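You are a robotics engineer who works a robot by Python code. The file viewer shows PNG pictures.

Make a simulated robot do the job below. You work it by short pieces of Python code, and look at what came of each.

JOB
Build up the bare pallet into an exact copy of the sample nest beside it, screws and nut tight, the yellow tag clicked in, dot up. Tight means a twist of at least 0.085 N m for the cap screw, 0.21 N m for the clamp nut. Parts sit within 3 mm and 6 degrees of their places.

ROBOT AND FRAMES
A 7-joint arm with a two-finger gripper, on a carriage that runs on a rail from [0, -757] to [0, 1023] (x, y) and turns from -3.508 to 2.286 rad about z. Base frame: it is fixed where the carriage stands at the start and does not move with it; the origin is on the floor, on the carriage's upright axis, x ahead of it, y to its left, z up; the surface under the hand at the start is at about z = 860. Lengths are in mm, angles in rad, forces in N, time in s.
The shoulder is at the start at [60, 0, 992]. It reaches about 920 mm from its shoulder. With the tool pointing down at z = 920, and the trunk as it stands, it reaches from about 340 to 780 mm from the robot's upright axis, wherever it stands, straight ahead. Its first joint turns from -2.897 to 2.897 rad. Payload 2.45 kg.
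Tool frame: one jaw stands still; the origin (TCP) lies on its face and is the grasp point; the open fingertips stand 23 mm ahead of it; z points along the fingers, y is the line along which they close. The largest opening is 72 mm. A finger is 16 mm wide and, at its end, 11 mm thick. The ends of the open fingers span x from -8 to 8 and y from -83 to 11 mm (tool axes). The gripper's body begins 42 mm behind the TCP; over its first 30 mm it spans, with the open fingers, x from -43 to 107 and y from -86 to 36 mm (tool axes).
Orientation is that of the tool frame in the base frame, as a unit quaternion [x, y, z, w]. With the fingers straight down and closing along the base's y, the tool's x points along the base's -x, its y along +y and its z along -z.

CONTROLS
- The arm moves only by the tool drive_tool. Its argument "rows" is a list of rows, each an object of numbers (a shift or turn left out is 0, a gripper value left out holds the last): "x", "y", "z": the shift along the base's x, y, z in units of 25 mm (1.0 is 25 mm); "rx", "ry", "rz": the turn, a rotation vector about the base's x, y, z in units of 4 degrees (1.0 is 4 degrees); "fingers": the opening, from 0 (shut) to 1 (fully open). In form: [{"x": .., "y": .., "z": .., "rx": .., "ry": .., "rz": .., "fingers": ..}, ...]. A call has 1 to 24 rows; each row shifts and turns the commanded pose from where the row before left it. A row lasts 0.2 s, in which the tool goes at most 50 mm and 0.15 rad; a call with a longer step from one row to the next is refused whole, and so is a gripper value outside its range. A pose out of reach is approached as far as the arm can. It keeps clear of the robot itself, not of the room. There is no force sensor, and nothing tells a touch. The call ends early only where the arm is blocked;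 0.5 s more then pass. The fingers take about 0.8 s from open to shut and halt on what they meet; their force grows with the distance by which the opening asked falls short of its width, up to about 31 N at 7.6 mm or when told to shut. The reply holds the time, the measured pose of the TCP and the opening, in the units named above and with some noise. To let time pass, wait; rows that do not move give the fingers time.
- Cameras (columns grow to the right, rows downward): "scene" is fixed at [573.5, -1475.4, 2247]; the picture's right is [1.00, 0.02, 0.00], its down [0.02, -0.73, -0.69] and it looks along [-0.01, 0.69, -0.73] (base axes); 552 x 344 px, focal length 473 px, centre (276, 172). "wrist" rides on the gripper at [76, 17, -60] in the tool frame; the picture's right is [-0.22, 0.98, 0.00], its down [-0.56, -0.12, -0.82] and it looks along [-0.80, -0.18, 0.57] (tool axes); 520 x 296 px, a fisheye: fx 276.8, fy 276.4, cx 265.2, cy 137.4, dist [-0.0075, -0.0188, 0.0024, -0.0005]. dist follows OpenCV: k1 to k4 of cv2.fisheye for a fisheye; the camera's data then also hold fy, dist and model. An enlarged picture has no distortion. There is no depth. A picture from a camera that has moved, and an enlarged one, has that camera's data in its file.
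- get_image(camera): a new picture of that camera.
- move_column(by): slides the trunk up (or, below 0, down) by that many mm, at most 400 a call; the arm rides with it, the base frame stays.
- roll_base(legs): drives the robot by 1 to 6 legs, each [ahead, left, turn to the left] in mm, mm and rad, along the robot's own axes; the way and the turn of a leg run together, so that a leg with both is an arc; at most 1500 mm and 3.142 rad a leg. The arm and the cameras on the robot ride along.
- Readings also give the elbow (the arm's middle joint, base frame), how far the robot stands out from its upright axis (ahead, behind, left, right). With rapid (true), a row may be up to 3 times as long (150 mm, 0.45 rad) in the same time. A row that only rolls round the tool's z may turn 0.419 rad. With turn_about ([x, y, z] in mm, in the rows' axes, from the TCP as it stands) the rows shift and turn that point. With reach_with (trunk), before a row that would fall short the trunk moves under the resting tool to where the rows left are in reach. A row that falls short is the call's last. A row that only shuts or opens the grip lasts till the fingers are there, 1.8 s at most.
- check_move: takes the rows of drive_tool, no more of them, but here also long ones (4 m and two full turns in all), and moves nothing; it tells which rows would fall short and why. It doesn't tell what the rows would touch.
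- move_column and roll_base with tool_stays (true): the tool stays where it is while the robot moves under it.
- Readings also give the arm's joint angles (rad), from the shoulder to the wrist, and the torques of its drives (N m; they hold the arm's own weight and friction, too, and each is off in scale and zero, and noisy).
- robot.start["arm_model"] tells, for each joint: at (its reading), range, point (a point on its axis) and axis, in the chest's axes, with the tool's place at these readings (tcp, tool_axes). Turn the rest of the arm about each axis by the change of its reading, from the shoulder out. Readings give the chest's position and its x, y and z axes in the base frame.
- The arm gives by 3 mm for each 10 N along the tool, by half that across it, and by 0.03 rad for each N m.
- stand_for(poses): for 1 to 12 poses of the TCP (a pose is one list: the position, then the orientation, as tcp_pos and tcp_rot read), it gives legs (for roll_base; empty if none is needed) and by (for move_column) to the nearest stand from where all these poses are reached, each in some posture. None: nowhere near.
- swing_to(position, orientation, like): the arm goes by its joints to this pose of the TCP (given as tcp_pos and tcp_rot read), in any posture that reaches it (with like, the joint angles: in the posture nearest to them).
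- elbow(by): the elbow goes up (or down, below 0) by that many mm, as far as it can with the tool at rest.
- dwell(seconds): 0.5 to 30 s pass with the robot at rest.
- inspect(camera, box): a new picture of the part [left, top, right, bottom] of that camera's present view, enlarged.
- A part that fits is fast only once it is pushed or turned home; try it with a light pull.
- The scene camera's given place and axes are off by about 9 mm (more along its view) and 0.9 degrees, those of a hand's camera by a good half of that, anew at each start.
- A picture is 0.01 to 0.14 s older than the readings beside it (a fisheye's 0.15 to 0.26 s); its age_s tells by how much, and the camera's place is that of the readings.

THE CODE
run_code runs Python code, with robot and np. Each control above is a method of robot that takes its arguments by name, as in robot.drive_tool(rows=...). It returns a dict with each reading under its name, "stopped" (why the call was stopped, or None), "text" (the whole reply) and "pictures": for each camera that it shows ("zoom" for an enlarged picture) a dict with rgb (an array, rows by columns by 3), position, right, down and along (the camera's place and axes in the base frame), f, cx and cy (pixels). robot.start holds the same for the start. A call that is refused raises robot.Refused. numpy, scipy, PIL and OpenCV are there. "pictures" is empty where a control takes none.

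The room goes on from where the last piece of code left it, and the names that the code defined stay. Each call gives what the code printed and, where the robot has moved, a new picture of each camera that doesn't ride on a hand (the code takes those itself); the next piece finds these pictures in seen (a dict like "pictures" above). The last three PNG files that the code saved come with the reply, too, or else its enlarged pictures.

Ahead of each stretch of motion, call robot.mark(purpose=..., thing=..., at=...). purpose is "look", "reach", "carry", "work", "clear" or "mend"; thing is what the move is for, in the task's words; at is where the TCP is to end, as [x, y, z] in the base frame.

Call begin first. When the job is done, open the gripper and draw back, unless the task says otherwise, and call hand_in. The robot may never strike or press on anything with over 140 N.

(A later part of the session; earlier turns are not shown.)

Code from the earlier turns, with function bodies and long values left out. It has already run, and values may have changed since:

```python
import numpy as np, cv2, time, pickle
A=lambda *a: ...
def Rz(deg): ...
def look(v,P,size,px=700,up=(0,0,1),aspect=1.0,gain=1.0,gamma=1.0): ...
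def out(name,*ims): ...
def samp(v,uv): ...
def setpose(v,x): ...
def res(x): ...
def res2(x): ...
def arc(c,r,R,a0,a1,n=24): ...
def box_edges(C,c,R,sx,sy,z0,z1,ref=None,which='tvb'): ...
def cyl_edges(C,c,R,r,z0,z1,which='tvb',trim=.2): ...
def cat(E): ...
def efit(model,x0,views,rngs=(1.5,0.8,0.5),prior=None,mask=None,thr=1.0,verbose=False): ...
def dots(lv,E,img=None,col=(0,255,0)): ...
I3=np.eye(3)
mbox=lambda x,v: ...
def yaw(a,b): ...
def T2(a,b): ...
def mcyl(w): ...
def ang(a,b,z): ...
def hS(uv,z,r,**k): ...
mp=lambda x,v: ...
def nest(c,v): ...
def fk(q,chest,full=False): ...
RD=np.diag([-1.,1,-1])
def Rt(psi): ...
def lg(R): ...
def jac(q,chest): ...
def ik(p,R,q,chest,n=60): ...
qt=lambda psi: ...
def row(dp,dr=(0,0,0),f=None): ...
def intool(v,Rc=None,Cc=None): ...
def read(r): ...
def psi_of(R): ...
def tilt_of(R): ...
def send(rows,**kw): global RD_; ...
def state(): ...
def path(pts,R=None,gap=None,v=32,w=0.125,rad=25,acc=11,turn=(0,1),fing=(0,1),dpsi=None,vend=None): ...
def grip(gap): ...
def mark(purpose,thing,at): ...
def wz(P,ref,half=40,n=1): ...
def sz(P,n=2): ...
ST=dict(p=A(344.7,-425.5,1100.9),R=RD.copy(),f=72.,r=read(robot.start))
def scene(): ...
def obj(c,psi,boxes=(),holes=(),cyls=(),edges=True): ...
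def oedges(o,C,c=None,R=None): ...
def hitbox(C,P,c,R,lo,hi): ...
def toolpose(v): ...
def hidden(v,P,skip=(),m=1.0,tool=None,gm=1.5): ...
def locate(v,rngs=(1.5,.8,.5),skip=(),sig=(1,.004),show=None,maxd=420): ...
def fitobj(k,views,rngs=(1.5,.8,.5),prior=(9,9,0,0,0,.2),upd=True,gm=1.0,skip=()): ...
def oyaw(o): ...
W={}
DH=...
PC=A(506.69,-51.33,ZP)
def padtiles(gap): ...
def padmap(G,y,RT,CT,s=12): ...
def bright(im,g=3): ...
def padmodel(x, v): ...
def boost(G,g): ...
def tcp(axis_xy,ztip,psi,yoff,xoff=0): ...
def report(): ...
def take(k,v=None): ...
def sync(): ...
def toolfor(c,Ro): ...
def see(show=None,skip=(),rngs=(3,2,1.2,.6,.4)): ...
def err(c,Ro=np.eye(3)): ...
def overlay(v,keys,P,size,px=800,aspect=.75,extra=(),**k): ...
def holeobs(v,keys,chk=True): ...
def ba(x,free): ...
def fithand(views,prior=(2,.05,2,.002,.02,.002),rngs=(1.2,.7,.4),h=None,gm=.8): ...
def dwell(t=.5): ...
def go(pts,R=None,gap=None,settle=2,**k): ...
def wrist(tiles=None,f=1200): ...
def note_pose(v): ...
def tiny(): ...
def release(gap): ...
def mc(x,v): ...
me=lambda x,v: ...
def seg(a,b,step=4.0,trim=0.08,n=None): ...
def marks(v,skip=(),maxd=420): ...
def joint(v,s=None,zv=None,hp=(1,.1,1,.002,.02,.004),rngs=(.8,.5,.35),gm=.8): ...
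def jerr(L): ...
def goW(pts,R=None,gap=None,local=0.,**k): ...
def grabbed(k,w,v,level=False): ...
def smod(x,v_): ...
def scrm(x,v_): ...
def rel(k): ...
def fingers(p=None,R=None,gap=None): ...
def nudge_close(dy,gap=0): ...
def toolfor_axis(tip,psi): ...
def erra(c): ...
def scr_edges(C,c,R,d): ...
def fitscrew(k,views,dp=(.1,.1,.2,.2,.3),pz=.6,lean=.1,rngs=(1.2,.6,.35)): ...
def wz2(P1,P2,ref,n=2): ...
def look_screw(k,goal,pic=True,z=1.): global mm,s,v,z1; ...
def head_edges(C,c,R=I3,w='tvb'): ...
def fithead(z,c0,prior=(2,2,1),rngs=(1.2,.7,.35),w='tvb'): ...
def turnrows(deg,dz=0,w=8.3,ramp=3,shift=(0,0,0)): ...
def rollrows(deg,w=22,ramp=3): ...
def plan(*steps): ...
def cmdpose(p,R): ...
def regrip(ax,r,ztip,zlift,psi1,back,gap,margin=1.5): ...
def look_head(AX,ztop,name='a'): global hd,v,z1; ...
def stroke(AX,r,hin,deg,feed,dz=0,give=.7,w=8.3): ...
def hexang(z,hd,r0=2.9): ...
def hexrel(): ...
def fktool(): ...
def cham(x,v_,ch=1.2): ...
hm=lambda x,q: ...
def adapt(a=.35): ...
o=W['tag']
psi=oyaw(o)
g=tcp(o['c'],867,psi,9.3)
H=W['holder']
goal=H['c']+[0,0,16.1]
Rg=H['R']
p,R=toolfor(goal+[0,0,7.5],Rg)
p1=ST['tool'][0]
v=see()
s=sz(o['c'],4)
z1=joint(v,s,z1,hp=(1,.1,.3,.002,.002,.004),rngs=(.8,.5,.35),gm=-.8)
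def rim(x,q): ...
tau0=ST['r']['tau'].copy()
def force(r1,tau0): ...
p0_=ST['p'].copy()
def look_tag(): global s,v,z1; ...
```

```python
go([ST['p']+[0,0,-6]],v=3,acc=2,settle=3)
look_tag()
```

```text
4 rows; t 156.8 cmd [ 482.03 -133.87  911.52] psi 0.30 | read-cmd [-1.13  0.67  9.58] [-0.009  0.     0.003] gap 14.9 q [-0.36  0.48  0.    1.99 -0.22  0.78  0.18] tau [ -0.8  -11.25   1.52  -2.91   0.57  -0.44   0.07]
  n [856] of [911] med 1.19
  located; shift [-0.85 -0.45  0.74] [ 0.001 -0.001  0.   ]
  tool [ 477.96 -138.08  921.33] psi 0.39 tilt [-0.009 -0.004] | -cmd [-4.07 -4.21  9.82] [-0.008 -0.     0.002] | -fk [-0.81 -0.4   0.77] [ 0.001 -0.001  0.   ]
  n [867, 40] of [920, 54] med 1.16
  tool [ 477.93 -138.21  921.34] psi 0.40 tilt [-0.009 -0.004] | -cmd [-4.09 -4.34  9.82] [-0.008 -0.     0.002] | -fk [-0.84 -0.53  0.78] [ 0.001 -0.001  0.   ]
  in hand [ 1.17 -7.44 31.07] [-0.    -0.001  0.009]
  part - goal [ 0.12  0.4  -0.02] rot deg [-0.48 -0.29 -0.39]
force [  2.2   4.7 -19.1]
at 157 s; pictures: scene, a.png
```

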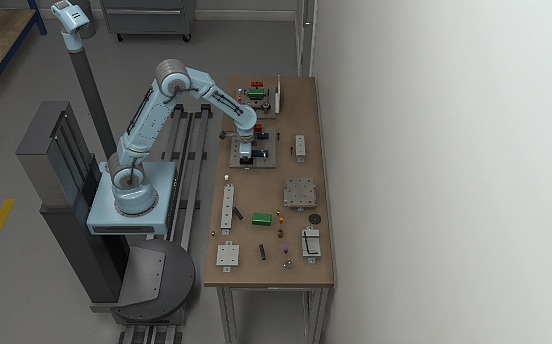

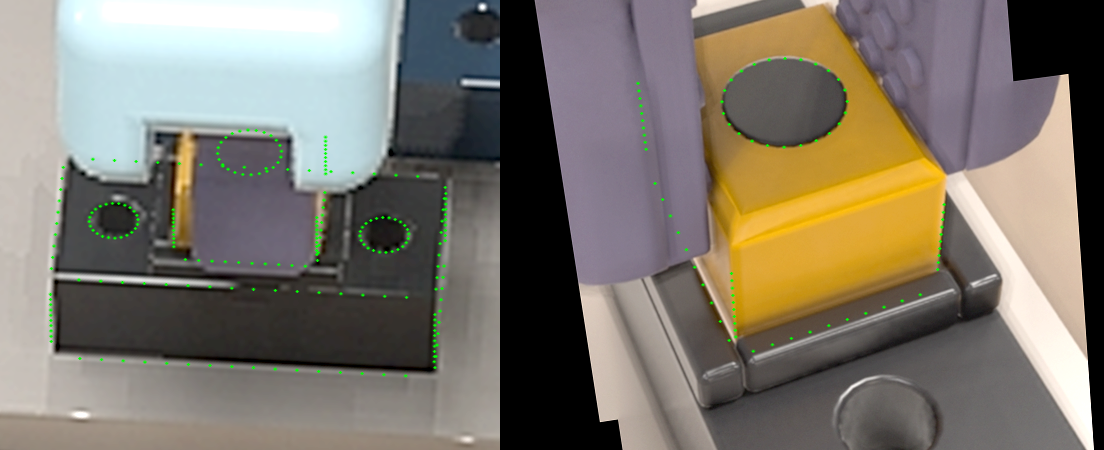

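```python
go([ST['p']+[0,0,9.6]],v=4,acc=2,settle=2)
look_tag()
fitobj('holder',[s],prior=(.5,0,5,.05,.05,0),upd=False,rngs=(3,2,1,.6),skip=('tag',))
```

```text
5 rows; t 158.3 cmd [ 482.03 -133.87  921.12] psi 0.30 | read-cmd [-0.03  0.17  1.88] [-0.005  0.004  0.001] gap 14.9 q [-0.35  0.48  0.01  2.   -0.22  0.78  0.17] tau [  0.55 -19.05  -0.22  -5.97  -0.05   0.     0.02]
  n [857] of [916] med 1.2
  located; shift [-0.2   0.35 -0.26] [-0.     0.001  0.001]
  tool [ 478.07 -138.6   922.47] psi 0.44 tilt [-0.002 -0.001] | -cmd [-3.96 -4.73  1.35] [-0.001  0.003  0.003] | -fk [-0.25  0.4  -0.34] [-0.     0.001  0.001]
  n [855, 40] of [915, 54] med 1.09
  tool [ 478.07 -138.61  922.46] psi 0.44 tilt [-0.002 -0.001] | -cmd [-3.95 -4.74  1.34] [-0.001  0.003  0.003] | -fk [-0.25  0.39 -0.35] [-0.     0.001  0.001]
  in hand [ 1.24 -7.38 30.99] [-0.    -0.001  0.011]
  part - goal [0.08 0.27 1.14] rot deg [-0.11 -0.08 -0.47]
force [ 1.   0.5 -1.4]
  n [87] of [156] med 0.57
  fit holder moved [0.09 0.   2.32] [3.03 0.31 0.  ] -> [ 476.92 -146.33  876.57] yaw 0.28
at 158 s; pictures: scene, a.png
```

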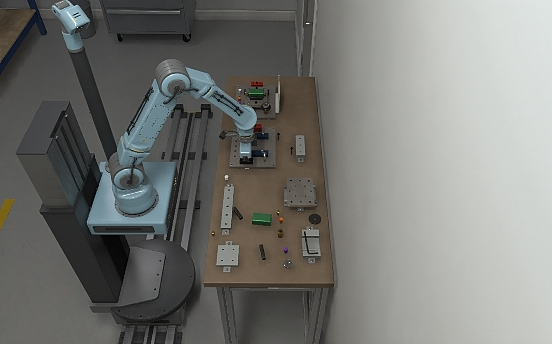

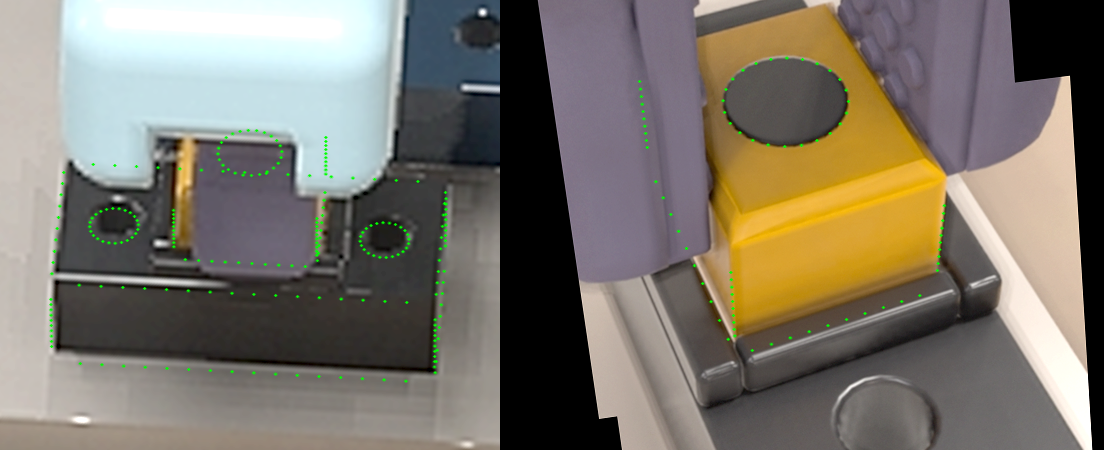

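```python
go([ST['p']+[0,0,-3.2]],v=3,acc=2,settle=0)
mark('clear','yellow tag',ST['tool'][0]+[0,1.5,30])
release(22)
W['tag']['c']=goal.copy(); W['tag']['R']=Rg.copy(); W['tag']['boxes']=[(0,0,20,16,5,13,'')]
o=W['rail1']; psi=oyaw(o); g=tcp(o['c'],872.8,psi,7.3,xoff=4); p1=fktool()[0]
mark('reach','black rail',g)
goW([p1+[0,1.2,5],p1+[0,1.2,24],[g[0],g[1],p1[2]+20],g+[0,0,11.5]],Rt(psi),gap=18,fing=(.25,1),rad=18,turn=(.15,.9),acc=6)
s=sz(PC+[-30,-95,0],3); fitobj('holder',[s],prior=(.5,.1,2,.001,.02,.02),upd=False); fitobj('tag',[s],prior=(.5,.1,2,0,0,0),upd=False)
v=see(show='b'); rel('rail1'); adapt()
z1=wz2(o['c']+o['R']@A(-18,0,3),o['c']+o['R']@A(5,0,6),v,1); fitobj('rail1',[z1],upd=False)
out('a',overlay(z1,['rail1'],o['c']+o['R']@A(-10,0,3),55,600,gain=1.3,gamma=1),overlay(s,['tag','holder'],PC+[-30,-95,15],70,500,.9))
```

```text
3 rows; t 159.0 cmd [ 482.03 -133.87  917.92] psi 0.30 | read-cmd [-0.13 -0.13  3.48] [-0.005  0.002  0.001] gap 14.9 q [-0.35  0.48  0.01  2.   -0.22  0.77  0.18] tau [  0.25 -18.17   0.11  -5.52  -0.01   0.     0.15]
t 159.6 cmd [ 482.03 -133.87  917.92] psi 0.30 | read-cmd [-0.73 -0.13  1.68] [ 0.005  0.    -0.001] gap 21.5 q [-0.34  0.48  0.02  2.   -0.21  0.76  0.17] tau [  1.36 -18.79   0.01  -5.58   0.01  -0.08   0.1 ]
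16 rows; t 163.3 cmd [ 468.21 -398.11  904.93] psi -57.92 | read-cmd [-0.11  1.51  1.97] [-0.001  0.004  0.   ] gap 17.8 q [ 0.04  0.46 -0.27  2.12  0.04  0.68  0.39] tau [  0.24 -18.68  -1.68  -5.1   -0.16   0.07   0.08]
  n [0] of [156] med 0.0
  fit holder moved [0. 0. 0.] [0. 0. 0.] -> [ 476.83 -146.33  874.25] yaw 0.28
  n [0] of [24] med 0.0
  fit tag moved [0. 0. 0.] [0. 0. 0.] -> [ 476.83 -146.33  890.35] yaw 0.28
  n [416] of [437] med 1.11
  located; shift [0.75 0.44 0.58] [ 0.003  0.002 -0.003]
  tool [ 464.49 -400.5   907.42] psi -57.86 tilt [0.003 0.001] | -cmd [-3.72 -2.39  2.49] [0.003 0.006 0.001] | -fk [0.43 0.58 0.3 ] [ 0.003  0.002 -0.003]
  rail1 in tool [ 2.37 -9.07 39.27]
  e [-4.15 -3.82  2.41] [0.001 0.006 0.001] t [-3.89 -5.16 -0.29]
  n [75] of [108] med 1.54
  fit rail1 moved [-0.13 -0.04  0.  ] [ 0.   0.  -0.7] -> [ 455.39 -403.22  868.15] yaw -57.90
at 163 s; pictures: scene, b.png, a.png
```

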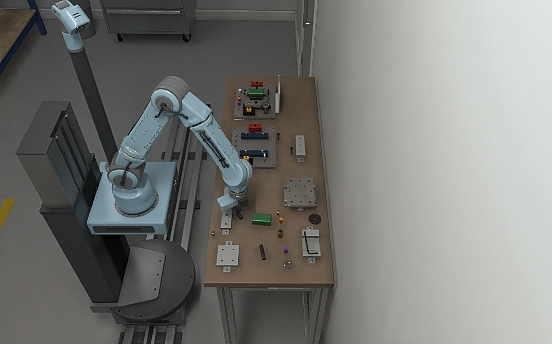

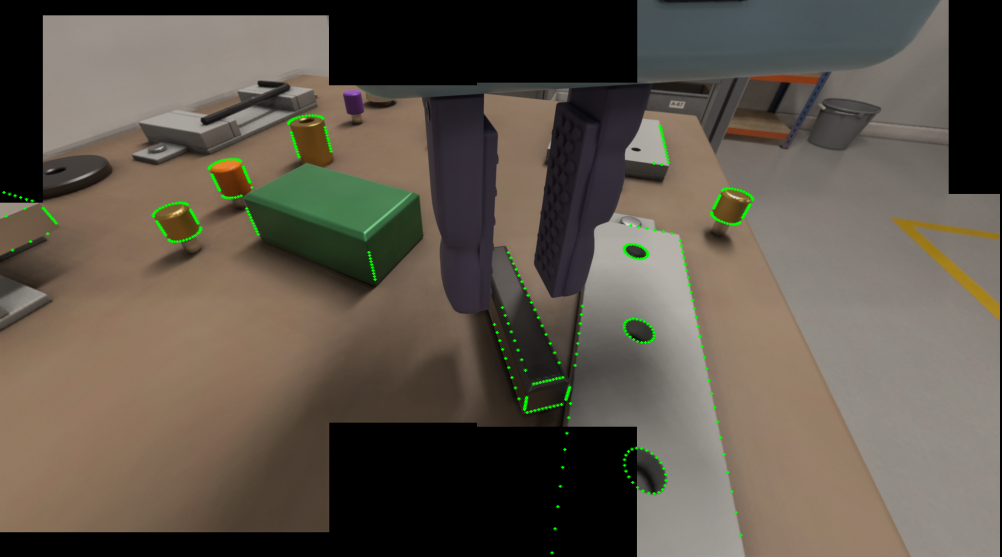

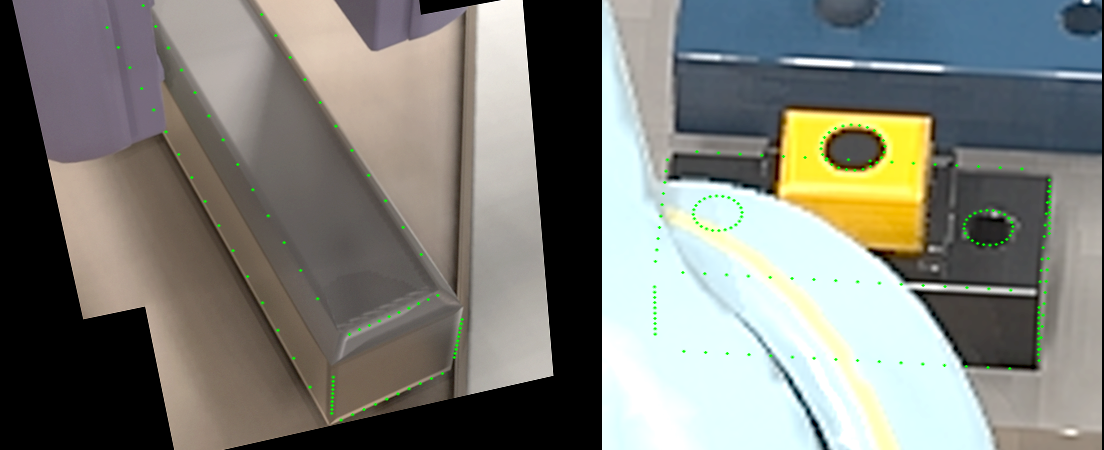

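```python
goW([g+[0,0,8.5],g],Rt(psi),local=.6,v=6,acc=3,rad=2)
v=see(rngs=(1.5,.8,.4)); rel('rail1'); tiny()
```

```text
4 rows; t 164.6 cmd [ 467.72 -399.73  893.34] psi -57.95 | read-cmd [-0.22  0.23  1.66] [0.002 0.004 0.001] gap 17.8 q [ 0.05  0.49 -0.26  2.12  0.06  0.64  0.38] tau [  0.86 -18.34  -1.45  -4.94  -0.1   -0.03   0.11]
  n [410] of [428] med 1.07
  located; shift [0.81 0.27 0.32] [ 0.003  0.002 -0.002]
  tool [ 464.05 -402.62  895.61] psi -57.82 tilt [0.003 0.001] | -cmd [-3.67 -2.88  2.27] [0.005 0.007 0.002] | -fk [0.54 0.4  0.06] [ 0.003  0.002 -0.002]
  rail1 in tool [ 3.98 -7.55 27.47]
at 165 s; pictures: scene, a.png
```

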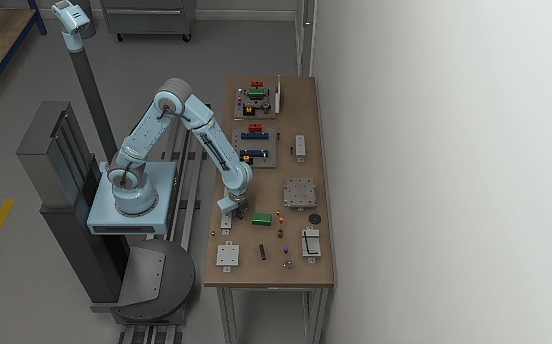

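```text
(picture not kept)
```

```python
nudge_close(1.2); assert 10<ST['r']['gap']<13
v=see(rngs=(1.5,.8,.4),skip=('rail1',)); grabbed('rail1',12,v)
D=W['deck']; goal=D['c']+[0,24.5,12]
p,R=toolfor(goal+[0,0,10.3],I3); p1=ST['tool'][0]
mark('carry','black rail',toolfor(goal,I3)[0])
goW([p1+[0,0,52],[p[0],p[1],p1[2]+52],p],R,rad=26,turn=(.1,.85),acc=6)
o['boxes']=[(0,0,55.9,11.95,0.1,10,'vb')]; o['cyls']=[(x,0,2.45,-7,-1.5,'v') for x in(-18,18)]
v=see(); s=sz(o['c'],3); z1=wz2(o['c']+[-20,0,-3],o['c']+[0,0,6],v,1); z1=joint(v,s,z1,hp=(1,.15,.5,.02,.004,.006),rngs=(1.2,.8,.5,.35)); err(goal); adapt()
out('a',overlay(s,['rail1','deck'],o['c']+[0,0,0],80,600,.75),overlay(z1,['rail1','deck'],o['c']+[-14,0,-2],50,600,gain=1.3,gamma=1))
```

```text
t 166.1 cmd [ 466.7  -400.37  893.34] psi -57.95 | read-cmd [-0.2   0.27  2.26] [0.002 0.004 0.001] gap 10.8 q [ 0.06  0.49 -0.26  2.13  0.06  0.64  0.38] tau [  0.69 -18.79  -1.73  -5.08  -0.04   0.06   0.07]
  n [392] of [417] med 1.05
  located; shift [0.47 0.74 0.45] [ 0.002  0.    -0.001]
  tool [ 462.77 -403.7   895.46] psi -57.82 tilt [0.002 0.001] | -cmd [-3.93 -3.33  2.11] [0.004 0.007 0.002] | -fk [0.41 0.84 0.3 ] [ 0.002  0.    -0.001]
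  stood at [ 4.24 -5.88 27.31]
16 rows; t 169.8 cmd [ 695.16 -277.36  927.23] psi -0.04 | read-cmd [-1.66 -0.84  1.07] [-0.003  0.008 -0.001] gap 10.8 q [-0.03  0.86 -0.01  1.21 -0.35  1.28 -0.33] tau [  1.32 -27.64  -0.53  -7.64   0.04  -0.11   0.16]
  n [278] of [332] med 0.96
  located; shift [0.14 0.33 0.23] [ 0.001 -0.001 -0.001]
  tool [ 690.81 -281.62  928.75] psi 0.06 tilt [-0.002  0.005] | -cmd [-4.35 -4.26  1.52] [-0.001  0.009  0.002] | -fk [0.17 0.32 0.27] [ 0.001 -0.001 -0.001]
  n [278, 55, 43] of [332, 96, 96] med 0.85
  tool [ 690.82 -281.61  928.75] psi 0.06 tilt [-0.002  0.005] | -cmd [-4.34 -4.26  1.52] [-0.001  0.009  0.002] | -fk [0.17 0.32 0.27] [ 0.001 -0.001 -0.001]
  in hand [ 4.   -5.44 26.91] [ 0.    -0.002  0.008]
  part - goal [-0.02 -0.31  9.84] rot deg [-0.14  0.16 -0.38]
  e [-4.22 -3.97  2.1 ] [0.    0.007 0.001] t [-3.83 -5.04 -0.2 ]
at 170 s; pictures: scene, a.png
```

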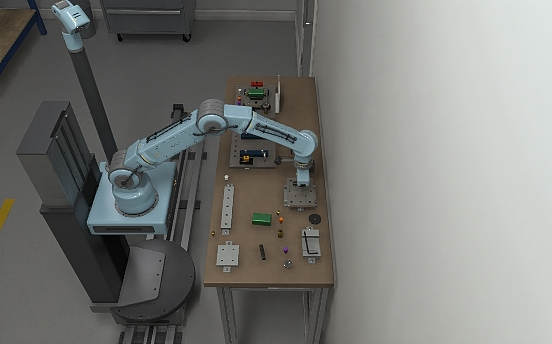

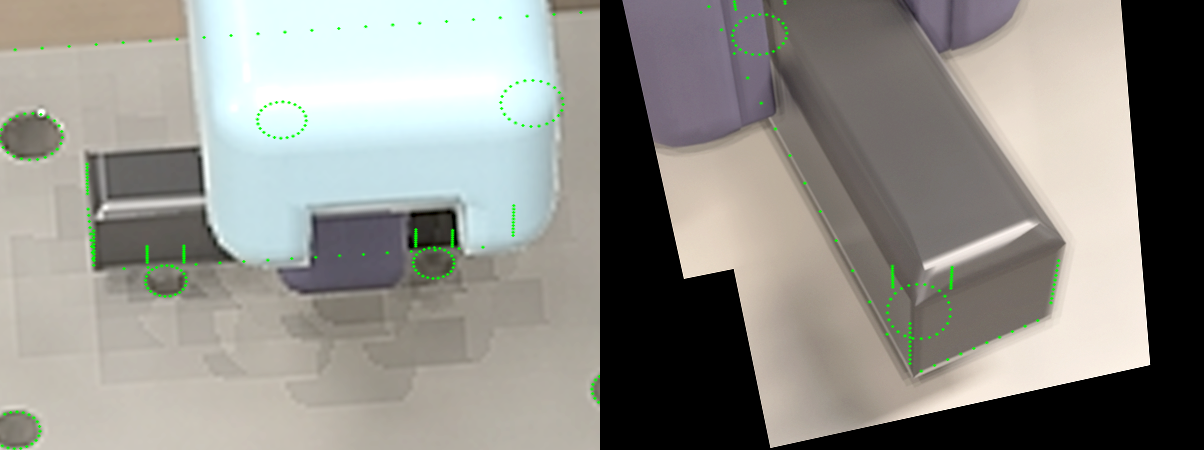

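```python
o['cyls']=[]
def look_part(k,goal,Rg=I3,hp=(1,.15,.5,.01,.004,.004),P=None,size=55,extra=(),ssize=80,gm=.8):
    global v,s,z1
    o=W[k]; v=see(rngs=(2,1.2,.6,.4)); s=sz(o['c'],3); P=o['c']+A(P if P is not None else [-14,0,2])
    z1=wz2(P+[-6,0,-3],P+[10,0,5],v,1); z1=joint(v,s,z1,hp=hp,rngs=(1.2,.8,.5,.35),gm=gm); err(goal,Rg)
    out('a',overlay(s,[k,*extra],o['c']+[0,0,5],ssize,480,.75),overlay(z1,[k,*extra],P,size,480,gain=1.3,gamma=1))
tau0=ST['r']['tau'].copy(); p0_=ST['p'].copy()
go([p0_+[0,.3,-1],p0_+[0,.3,-5.2]],Rz(.2)@ST['R'],v=2,acc=1.5,rad=.3,turn=(0,.3))
look_part('rail1',goal); print(force(ST['r'],tau0))
```

```text
4 rows; t 171.1 cmd [ 695.16 -277.06  922.03] psi 0.16 | read-cmd [-1.06 -0.44  1.67] [-0.003  0.008 -0.005] gap 10.8 q [-0.03  0.86 -0.01  1.21 -0.35  1.26 -0.32] tau [  1.07 -28.75  -0.67  -7.89  -0.17   0.14   0.03]
  n [284] of [334] med 0.92
  located; shift [ 0.24 -0.51 -0.11] [-0.    -0.001 -0.003]
  tool [ 690.57 -281.64  923.84] psi -0.01 tilt [-0.002  0.005] | -cmd [-4.59 -4.59  1.81] [-0.001  0.008 -0.003] | -fk [ 0.21 -0.75 -0.06] [-0.    -0.001 -0.003]
  n [284, 37, 34] of [334, 56, 56] med 0.8
  tool [ 690.59 -281.64  923.84] psi -0.02 tilt [-0.002  0.005] | -cmd [-4.57 -4.58  1.81] [-0.001  0.009 -0.003] | -fk [ 0.22 -0.75 -0.07] [-0.    -0.001 -0.003]
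  in hand [ 4.27 -5.46 26.97] [-0.004 -0.002  0.006]
  part - goal [-0.53 -0.34  4.85] rot deg [ 0.1   0.15 -0.38]
[-1.196  0.077  1.907]
at 171 s; pictures: scene, a.png
```

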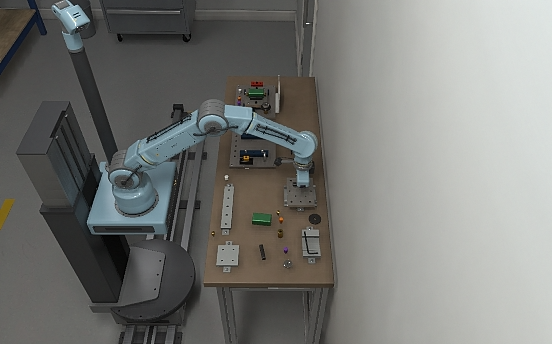

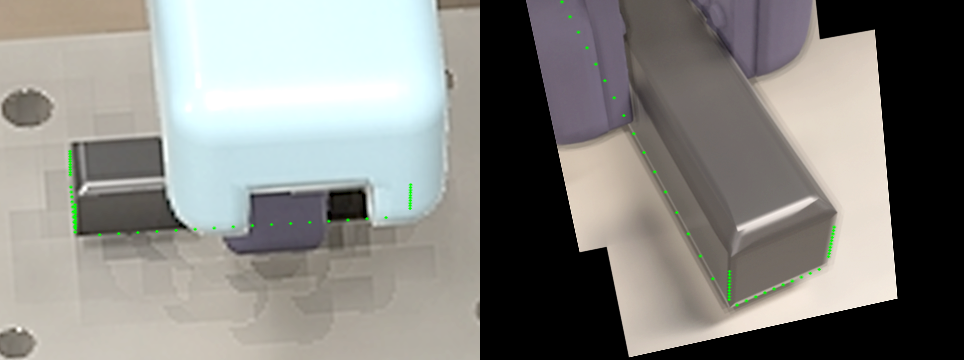

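```python
go([ST['p']+[.2,.2,-8]],v=3,acc=2)
look_part('rail1',goal); print(force(ST['r'],tau0))
```

```text
5 rows; t 172.6 cmd [ 695.36 -276.86  914.03] psi 0.16 | read-cmd [0.14 0.16 5.67] [-0.005  0.004 -0.005] gap 10.8 q [-0.03  0.87 -0.01  1.22 -0.34  1.25 -0.32] tau [  1.12 -24.29  -0.19  -6.42  -0.12  -0.02   0.09]
  n [306] of [357] med 0.99
  located; shift [-0.52 -0.38  0.73] [ 0.    -0.    -0.003]
  tool [ 690.77 -281.65  919.3 ] psi -0.03 tilt [-0.002  0.002] | -cmd [-4.59 -4.79  5.26] [-0.001  0.006 -0.003] | -fk [-0.56 -0.55  0.75] [ 0.    -0.    -0.003]
  n [306, 37, 34] of [359, 56, 56] med 0.68
  tool [ 690.77 -281.65  919.3 ] psi -0.03 tilt [-0.002  0.002] | -cmd [-4.59 -4.8   5.27] [-0.001  0.006 -0.003] | -fk [-0.55 -0.55  0.75] [ 0.    -0.    -0.003]
  in hand [ 4.18 -5.48 27.17] [-0.005 -0.002  0.003]
  part - goal [-0.18 -0.39  0.11] rot deg [ 0.15 -0.03 -0.22]
[ 0.861  0.425 -5.296]
at 173 s; pictures: scene, a.png
```

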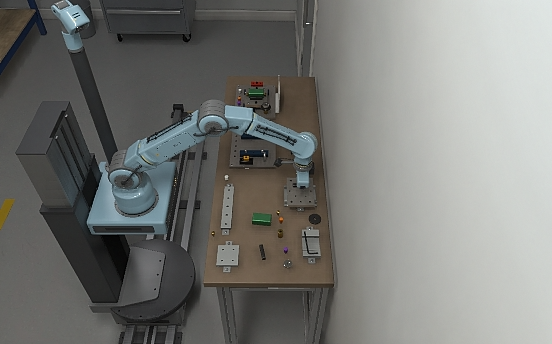

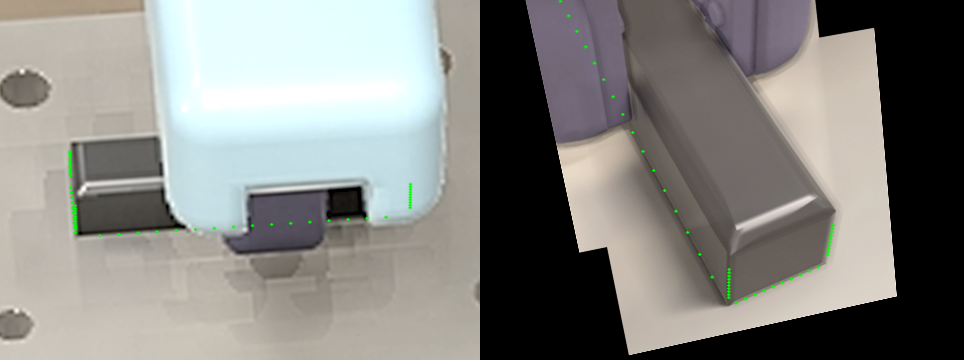

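```python
def release(gap,unload=0):
    send(([row([0,0,unload])] if unload else [])+[row([0,0,0],f=gap/72)]); state(); ST['held']=None; ST['tool']=fktool()
def seat(k,z=None):
    o=W[k]; o['R']=Rz(oyaw(o))
    if z is not None: o['c'][2]=z
def approach(k,thing,psi,ztip,half,gap,lift,hover,margin=1.3,xoff=0,turn=(.15,.9),via=None,dpsi=None):
    global g,v,o,PSI
    o=W[k]; PSI=psi; g=tcp(o['c'],ztip,psi,half+margin,xoff); p1,R1=fktool(); b=R1@A(0,1.2,0)
    mark('reach',thing,g); zt=lift+23
    goW([p1+b+[0,0,4],[p1[0]+b[0],p1[1]+b[1],zt]]+(via or [])+[[g[0],g[1],max(zt-6,g[2]+hover+10)],g+[0,0,hover]],Rt(psi),gap=gap,fing=(.22,1),rad=20,turn=turn,acc=6,dpsi=dpsi)
    v=see(show='b'); rel(k); adapt()
def descend(k,h,local=.6):
    global v
    goW([g+[0,0,h],g],Rt(PSI),local=local,v=6,acc=3,rad=2)
    v=see(rngs=(1.5,.8,.4)); rel(k); p,R=ST['tool']; return (W[k]['c']-p)@R
seat('rail1',892.04)
mark('clear','black rail',ST['tool'][0]+[0,1.5,30])
release(18,2.5)
approach('rail2','black rail',oyaw(W['rail2']),872,6,19,922,12)
z1=wz2(o['c']+o['R']@A(-18,0,3),o['c']+o['R']@A(5,0,6),v,1); fitobj('rail2',[z1],upd=False)
out('a',overlay(z1,['rail2'],o['c']+o['R']@A(-10,0,3),55,480,gain=1.3,gamma=1))
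```

```text
t 173.3 cmd [ 695.36 -276.86  916.53] psi 0.16 | read-cmd [ 0.24 -0.64  1.17] [-0.005  0.006 -0.005] gap 18.0 q [-0.03  0.86 -0.01  1.22 -0.34  1.25 -0.32] tau [  1.49 -27.55  -1.21  -7.43  -0.19  -0.12   0.05]
20 rows; t 177.8 cmd [ 560.27 -564.86  904.9 ] psi -78.15 | read-cmd [ 0.93 -1.34  1.2 ] [ 0.002  0.003 -0.007] gap 18.7 q [ 0.27  0.75 -0.37  1.56  0.05  1.04  0.34] tau [  1.32 -25.2   -2.75  -6.95  -0.2    0.21   0.14]
  n [276] of [276] med 0.97
  located; shift [-0.2  -0.02 -0.14] [-0.    -0.001 -0.001]
  tool [ 557.98 -568.89  906.23] psi -78.36 tilt [ 0.004 -0.007] | -cmd [-2.29 -4.03  1.33] [ 0.004 -0.    -0.004] | -fk [-0.16 -0.04 -0.12] [-0.    -0.001 -0.001]
  rail2 in tool [ 0.32 -9.47 38.01]
  e [-3.54 -3.99  1.83] [ 0.002  0.004 -0.001] t [-3.88 -5.06 -0.24]
  n [74] of [108] med 1.56
  fit rail2 moved [-0.36 -0.01  0.  ] [ 0.    0.   -0.98] -> [ 548.55 -570.34  868.15] yaw -78.09
at 178 s; pictures: scene, b.png, a.png
```

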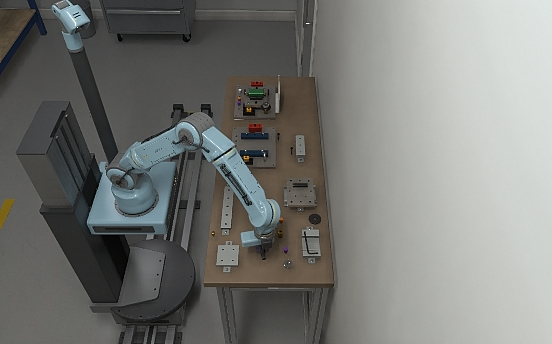

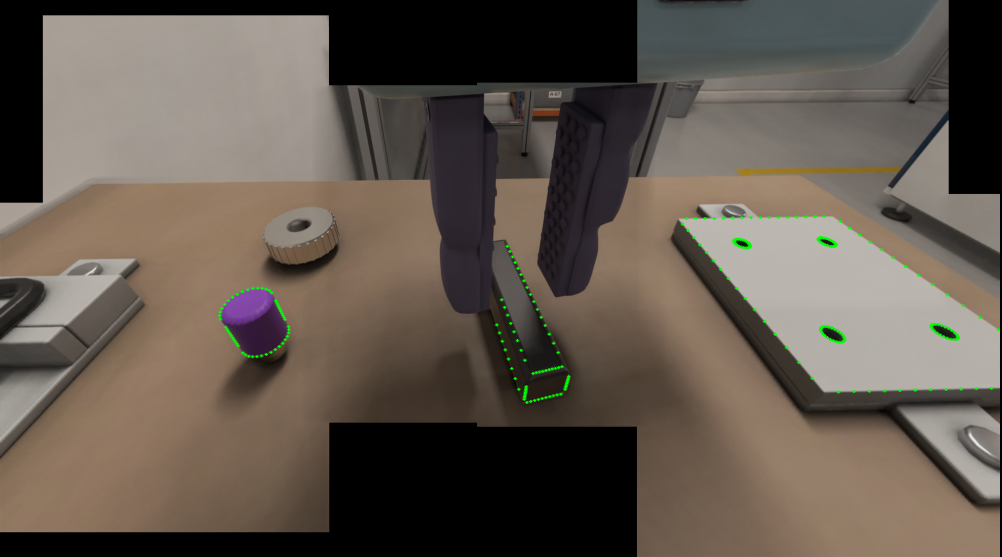

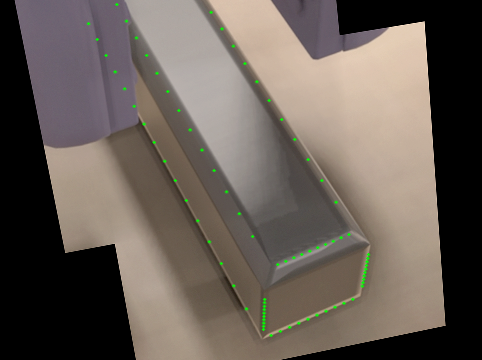

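```python
o['boxes']=[(0,0,55.9,11.95,0.1,10,'vb'),(0,0,53,9,0,12,'')]; W['rail1']['boxes']=o['boxes']
c=descend('rail2',8.5,.7); m=-c[1]-6; assert -.3<m<3.5 and abs(c[0])<4
nudge_close(m-.2); assert 10<ST['r']['gap']<13
v=see(rngs=(1.5,.8,.4),skip=('rail2',)); grabbed('rail2',12,v); ST['hand'][0][1]=-5.45
goal=D['c']+[0,-24.5,12]
p,R=toolfor(goal+[0,0,10.5],I3); p1=ST['tool'][0]
mark('carry','black rail',toolfor(goal,I3)[0])
goW([p1+[0,0,52],[p[0],p[1],p1[2]+52],p],R,rad=26,turn=(.1,.85),acc=6)
s=sz(D['c'],2); fitobj('deck',[s],upd=False)
look_part('rail2',goal,hp=(1,.15,.5,.02,.004,.004),extra=('deck',)); adapt()
```

```text
4 rows; t 179.1 cmd [ 558.72 -564.81  893.52] psi -77.93 | read-cmd [ 1.68 -0.89  2.58] [ 0.004  0.005 -0.001] gap 18.7 q [ 0.27  0.77 -0.36  1.56  0.06  1.02  0.34] tau [  0.66 -24.87  -2.86  -6.19  -0.15   0.09   0.06]
  n [236] of [236] med 0.86
  located; shift [-0.73  0.3   0.14] [-0.003 -0.003  0.003]
  tool [ 556.25 -568.93  895.53] psi -77.69 tilt [ 0.001 -0.   ] | -cmd [-2.47 -4.12  2.01] [0.004 0.001 0.004] | -fk [-0.31  0.1   0.36] [-0.003 -0.003  0.003]
  rail2 in tool [ 0.17 -7.47 27.38]
t 180.4 cmd [ 557.48 -565.08  893.52] psi -77.93 | read-cmd [ 0.42 -1.82  1.78] [ 0.004  0.005 -0.001] gap 10.8 q [ 0.27  0.77 -0.36  1.57  0.06  1.02  0.34] tau [  0.7  -24.91  -3.07  -7.1   -0.05   0.13   0.08]
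  n [200] of [201] med 0.84
  located; shift [0.   0.35 0.61] [-0.003 -0.004  0.003]
  tool [ 554.79 -569.04  895.44] psi -77.76 tilt [0.002 0.001] | -cmd [-2.68 -3.96  1.92] [0.005 0.002 0.003] | -fk [0.46 0.18 0.79] [-0.003 -0.004  0.003]
  stood at [-0.07 -6.   27.29]
19 rows; t 184.7 cmd [ 690.24 -326.36  928.  ] psi 0.04 | read-cmd [-0.04 -0.84  2.2 ] [-0.004  0.004 -0.007] gap 10.8 q [ 0.04  0.84 -0.03  1.23 -0.33  1.26 -0.4 ] tau [  1.05 -27.32  -0.85  -7.92  -0.08  -0.13   0.02]
  n [276] of [474] med 0.26
  fit deck moved [-0.1   0.02  0.  ] [0.   0.   0.07] -> [ 686.61 -311.28  880.04] yaw 0.00
  n [301] of [392] med 1.16
  located; shift [-0.13 -0.51  0.77] [-0.002  0.    -0.002]
  tool [ 686.14 -330.59  929.75] psi -0.36 tilt [-0.004  0.003] | -cmd [-4.1  -4.23  1.75] [-0.003  0.006 -0.007] | -fk [-0.2  -0.81  0.79] [-0.002  0.    -0.002]
  n [309, 36, 32] of [401, 56, 56] med 0.96
  tool [ 686.12 -330.61  929.75] psi -0.35 tilt [-0.004  0.003] | -cmd [-4.12 -4.24  1.75] [-0.002  0.005 -0.007] | -fk [-0.22 -0.82  0.79] [-0.002  0.    -0.002]
  in hand [ 0.03 -5.4  26.84] [-0.007 -0.002  0.001]
  part - goal [-0.74 -0.31 10.89] rot deg [ 0.17  0.09 -0.4 ]
  e [-3.75 -4.08  1.8 ] [ 0.     0.005 -0.003] t [-3.96 -5.35  0.04]
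at 185 s; pictures: scene, a.png
```

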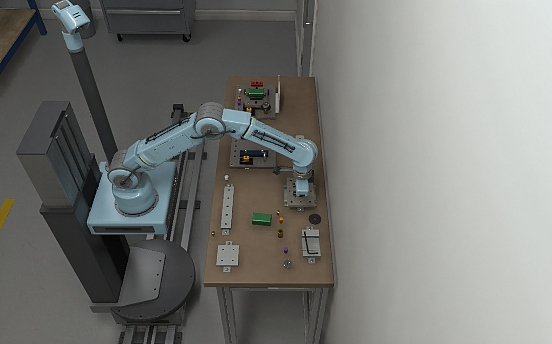

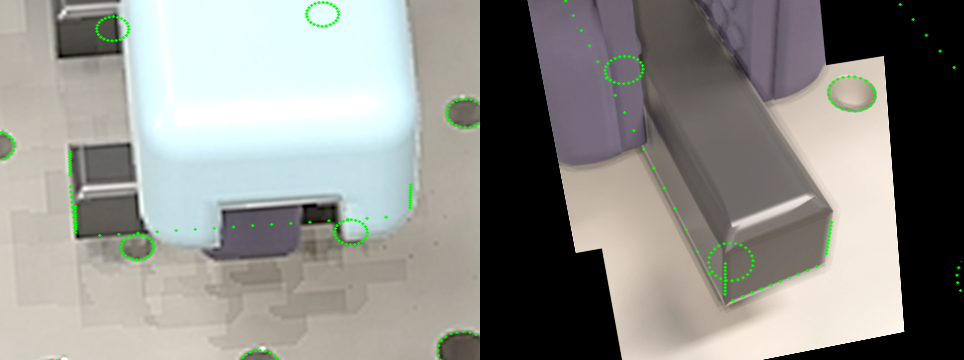

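```python
tau0=ST['r']['tau'].copy(); p0_=ST['p'].copy()
go([p0_+[.65,.35,-1.8],p0_+[.65,.35,-6.2]],Rz(.45)@ST['R'],v=2,acc=1.5,rad=.3,turn=(0,.3))
look_part('rail2',goal); print(force(ST['r'],tau0))
dz=(o['c']-goal)[2]
if dz<6.3:
    go([ST['p']+[0,0,-dz-2.5]],v=3,acc=2)
    look_part('rail2',goal); print(force(ST['r'],tau0))
```

```text
5 rows; t 186.2 cmd [ 690.89 -326.01  921.8 ] psi 0.49 | read-cmd [-0.49  0.01  0.6 ] [-0.002  0.004 -0.004] gap 10.8 q [ 0.04  0.85 -0.03  1.23 -0.33  1.25 -0.41] tau [  1.37 -27.29  -0.47  -8.04  -0.08  -0.04   0.05]
  n [301] of [382] med 1.27
  located; shift [-0.29  0.32 -0.47] [-0.001  0.001 -0.001]
  tool [ 687.11 -329.76  923.04] psi 0.19 tilt [-0.004  0.003] | -cmd [-3.78 -3.75  1.24] [-0.002  0.005 -0.005] | -fk [-0.34  0.25 -0.51] [-0.001  0.001 -0.001]
  n [304, 36, 32] of [383, 56, 56] med 1.01
  tool [ 687.12 -329.75  923.03] psi 0.18 tilt [-0.004  0.003] | -cmd [-3.77 -3.74  1.23] [-0.003  0.005 -0.005] | -fk [-0.32  0.27 -0.51] [-0.001  0.001 -0.001]
  in hand [ 0.03 -5.45 27.44] [-0.004 -0.003  0.002]
  part - goal [0.32 0.48 3.57] rot deg [-0.03  0.02  0.07]
[ 0.205 -0.039 -0.028]
4 rows; t 187.5 cmd [ 690.89 -326.01  915.73] psi 0.49 | read-cmd [-0.69  0.01  4.57] [-0.006  0.004 -0.006] gap 10.8 q [ 0.04  0.85 -0.03  1.24 -0.32  1.23 -0.4 ] tau [ -0.31 -25.89  -0.22  -6.56   0.11   0.09   0.03]
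  n [325] of [410] med 1.12
  located; shift [-0.16  0.57 -0.75] [ 0.001  0.002 -0.003]
  tool [ 686.36 -329.63  919.34] psi 0.08 tilt [-0.006  0.002] | -cmd [-4.53 -3.61  3.61] [-0.005  0.005 -0.007] | -fk [-0.31  0.38 -0.87] [ 0.001  0.002 -0.003]
  n [327, 36, 32] of [409, 56, 56] med 0.88
  tool [ 686.35 -329.63  919.34] psi 0.08 tilt [-0.006  0.002] | -cmd [-4.54 -3.61  3.61] [-0.005  0.005 -0.007] | -fk [-0.32  0.39 -0.87] [ 0.     0.001 -0.003]
  in hand [ 0.04 -5.52 27.4 ] [-0.001 -0.003  0.004]
  part - goal [-0.46  0.48 -0.07] rot deg [-0.31 -0.02 -0.15]
[-1.968  1.922 -2.104]
at 188 s; pictures: scene, a.png
```

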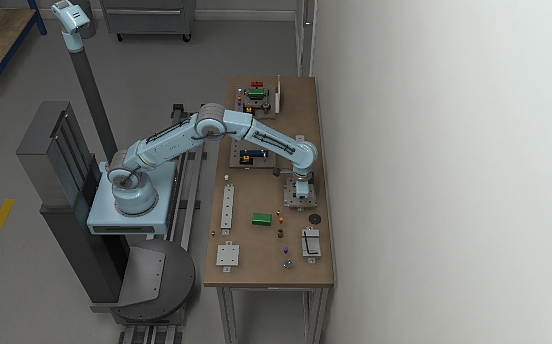

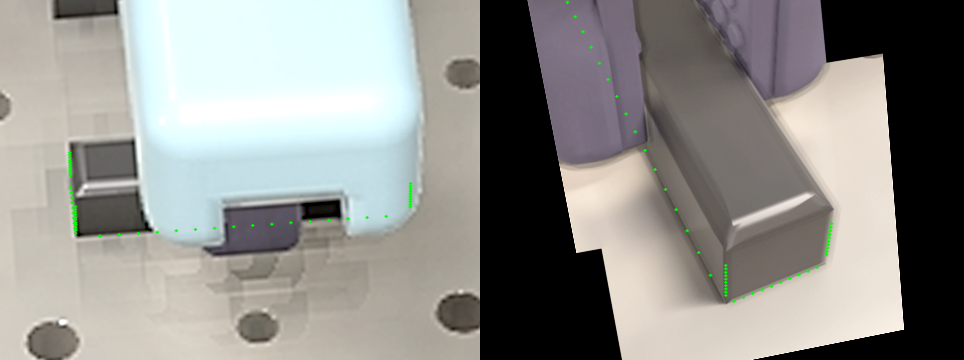

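```python
seat('rail2',892.04)
mark('clear','black rail',ST['tool'][0]+[0,1.5,14])
release(20,2.0)
p1,R1=fktool(); g=tcp(D['c'],892.04+4.5,0,30.5+1.5)
mark('reach','deck plate',g)
goW([p1+[0,1.5,3],[p1[0],p1[1]+1.5,892+17+23],[g[0],g[1],892+17+23],g],Rt(0),gap=69,fing=(.15,1),rad=6,v=14,acc=4,local=0.)
v=see(show='b'); rel('deck'); adapt()
s=sz(D['c'],2); fitobj('deck',[s]); rel('deck')
out('a',overlay(s,['deck'],D['c']+[0,0,12],170,600,.75))
```

```text
t 188.2 cmd [ 690.89 -326.01  917.73] psi 0.49 | read-cmd [-0.59  1.11  1.07] [-0.     0.004  0.002] gap 20.0 q [ 0.04  0.86 -0.03  1.24 -0.32  1.24 -0.41] tau [  0.88 -27.35  -0.78  -7.64  -0.16  -0.13   0.02]
9 rows; t 190.5 cmd [ 690.46 -275.22  917.74] psi 0.16 | read-cmd [-0.96 -0.68  2.76] [-0.002  0.007 -0.005] gap 68.6 q [-0.04  0.85 -0.03  1.25 -0.32  1.23 -0.32] tau [  0.78 -27.98  -0.94  -7.35  -0.12   0.04   0.06]
  n [364] of [456] med 0.94
  located; shift [ 0.09 -0.58  0.08] [-0.001 -0.    -0.002]
  tool [ 685.44 -279.15  920.09] psi 0.03 tilt [-0.001  0.003] | -cmd [-5.02 -3.93  2.35] [-0.001  0.007 -0.002] | -fk [ 0.05 -0.82  0.11] [-0.001 -0.    -0.002]
  deck in tool [ -1.36 -32.11  40.08]
  e [-4.19 -4.03  1.99] [-0.     0.006 -0.003] t [-3.94 -5.63  0.08]
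  n [344] of [474] med 0.3
  fit deck moved [-0.14  0.2   0.  ] [0.   0.   0.03] -> [ 686.58 -311.1   880.04] yaw 0.03
  deck in tool [ -1.22 -31.91  40.08]
at 191 s; pictures: scene, b.png, a.png
```

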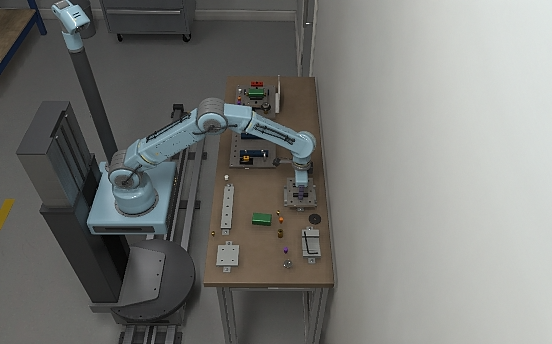

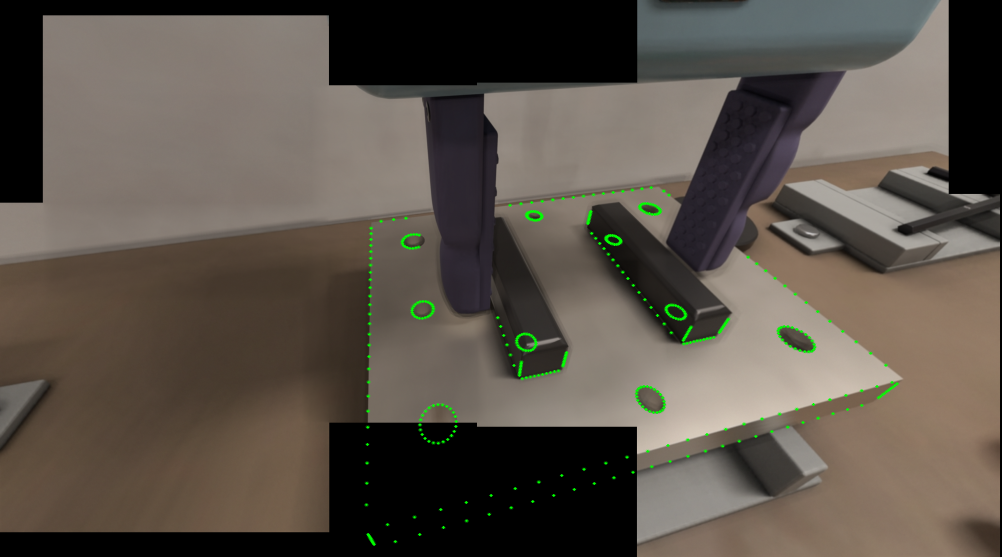

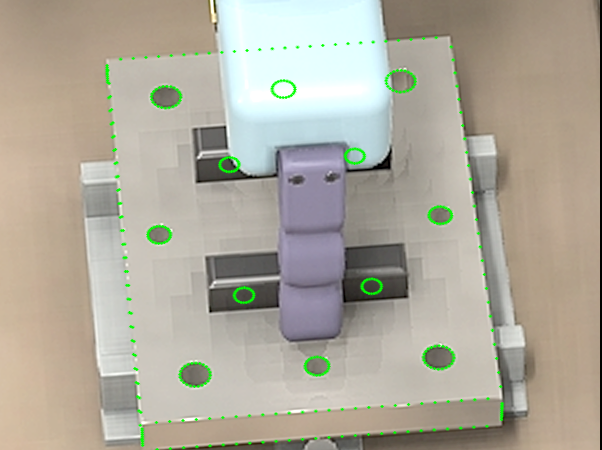

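```python
D['holes']=[h for h in DH if abs(h[1])!=24.5]
send([row([1.1,-1.4,-.3]),row([0,0,0]),row([0,0,0],f=0)]); state(); tau0=ST['r']['tau'].copy()
def deck_look(name='a',show=None):
    global v,s
    ST['held']='deck'; v=see(skip=('rail1','rail2'),show=show,rngs=(2,1.2,.6,.4)); s=sz(D['c'],2)
    joint(v,s,hp=(2,2,3,.03,.03,.02),rngs=(2.5,1.5,.8,.4)); print('  deck at',D['c'].round(2),np.degrees(lg(D['R'])).round(2))
    for k,y in(('rail1',24.5),('rail2',-24.5)): W[k]['c']=D['c']+D['R']@A(0,y,12); W[k]['R']=D['R'].copy()
    out(name,overlay(v,['deck','rail1','rail2'],D['c']+[-15,0,14],125,800,.6),overlay(s,['deck'],D['c']+[0,0,6],170,600,.8))
ST['tool']=fktool(); p,R=ST['tool']; ST['hand']=(A(0,-29.8,(p-D['c'])[2]),R.T@D['R'])
deck_look('b')
mark('carry','deck plate',PC+[0,30,16+40])
go([ST['p']+[0,0,5.5]],v=2,acc=1.5,settle=3); print(force(ST['r'],tau0))
deck_look('a')
```

```text
t 193.7 cmd [ 691.56 -276.62  917.44] psi 0.16 | read-cmd [-0.36 -0.68  9.46] [-0.002  0.003 -0.007] gap 0.1 q [-0.04  0.85 -0.03  1.23 -0.32  1.25 -0.33] tau [  0.72 -17.39   0.62  -3.3    0.33  -0.27   0.05]
<string>:12: RuntimeWarning: Mean of empty slice.
numpy/_core/_methods.py:144: RuntimeWarning: invalid value encountered in scalar divide
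  ret = ret.dtype.type(ret / rcount)
Traceback (most recent call last):
  File "code85", line 11, in <module>
    deck_look('b')
    ~~~~~~~~~^^^^^
  File "code85", line 6, in deck_look
    ST['held']='deck'; v=see(skip=('rail1','rail2'),show=show,rngs=(2,1.2,.6,.4)); s=sz(D['c'],2)
                         ~~~^^^^^^^^^^^^^^^^^^^^^^^^^^^^^^^^^^^^^^^^^^^^^^^^^^^^^
ValueError: cannot convert float NaN to integer
at 194 s; pictures: scene, 912_zoom.png, 913_zoom.png, 914_zoom.png
```

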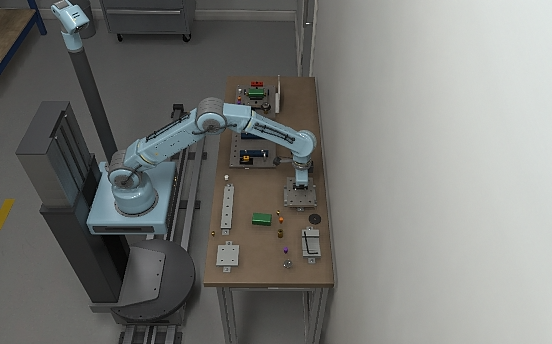

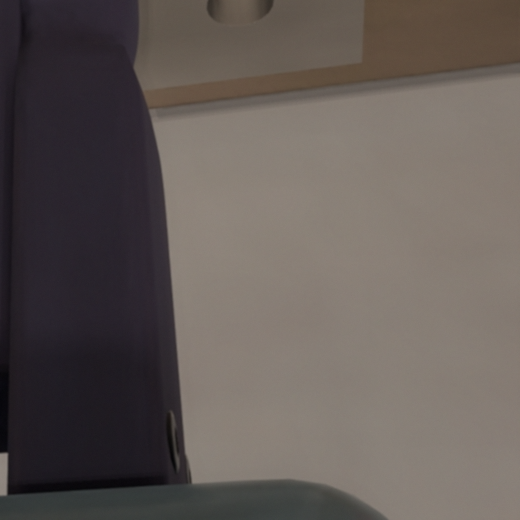

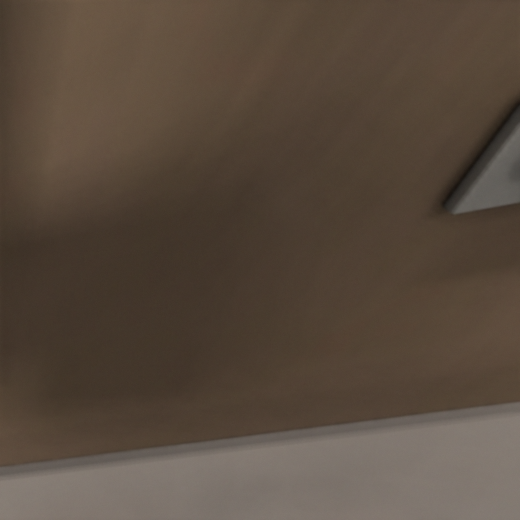

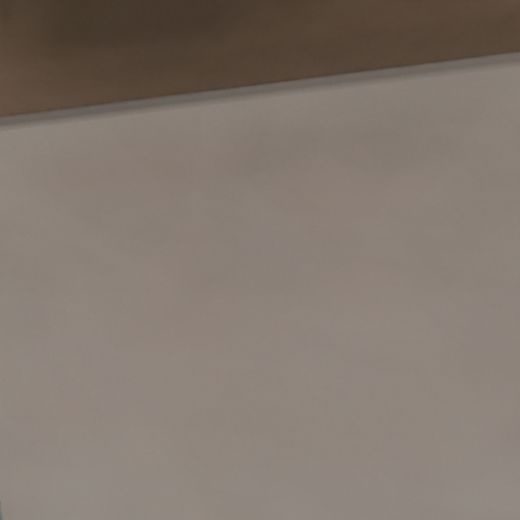

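```python
ST['held']=None
D['c']=A(686.58,-311.1,880.04); D['R']=I3.copy()
for k,y in(('rail1',24.5),('rail2',-24.5)): W[k]['c']=D['c']+A(0,y,12); W[k]['R']=I3.copy()
ST['tool']=fktool(); v=wrist(); s=sz(D['c'],3)
out('a',look(v,D['c']+[-10,5,18],120,900,aspect=.65,gain=1.6,gamma=.7).img,overlay(s,['deck'],D['c']+[0,0,12],150,650,.9))
```

```text
at 194 s; pictures: a.png
```

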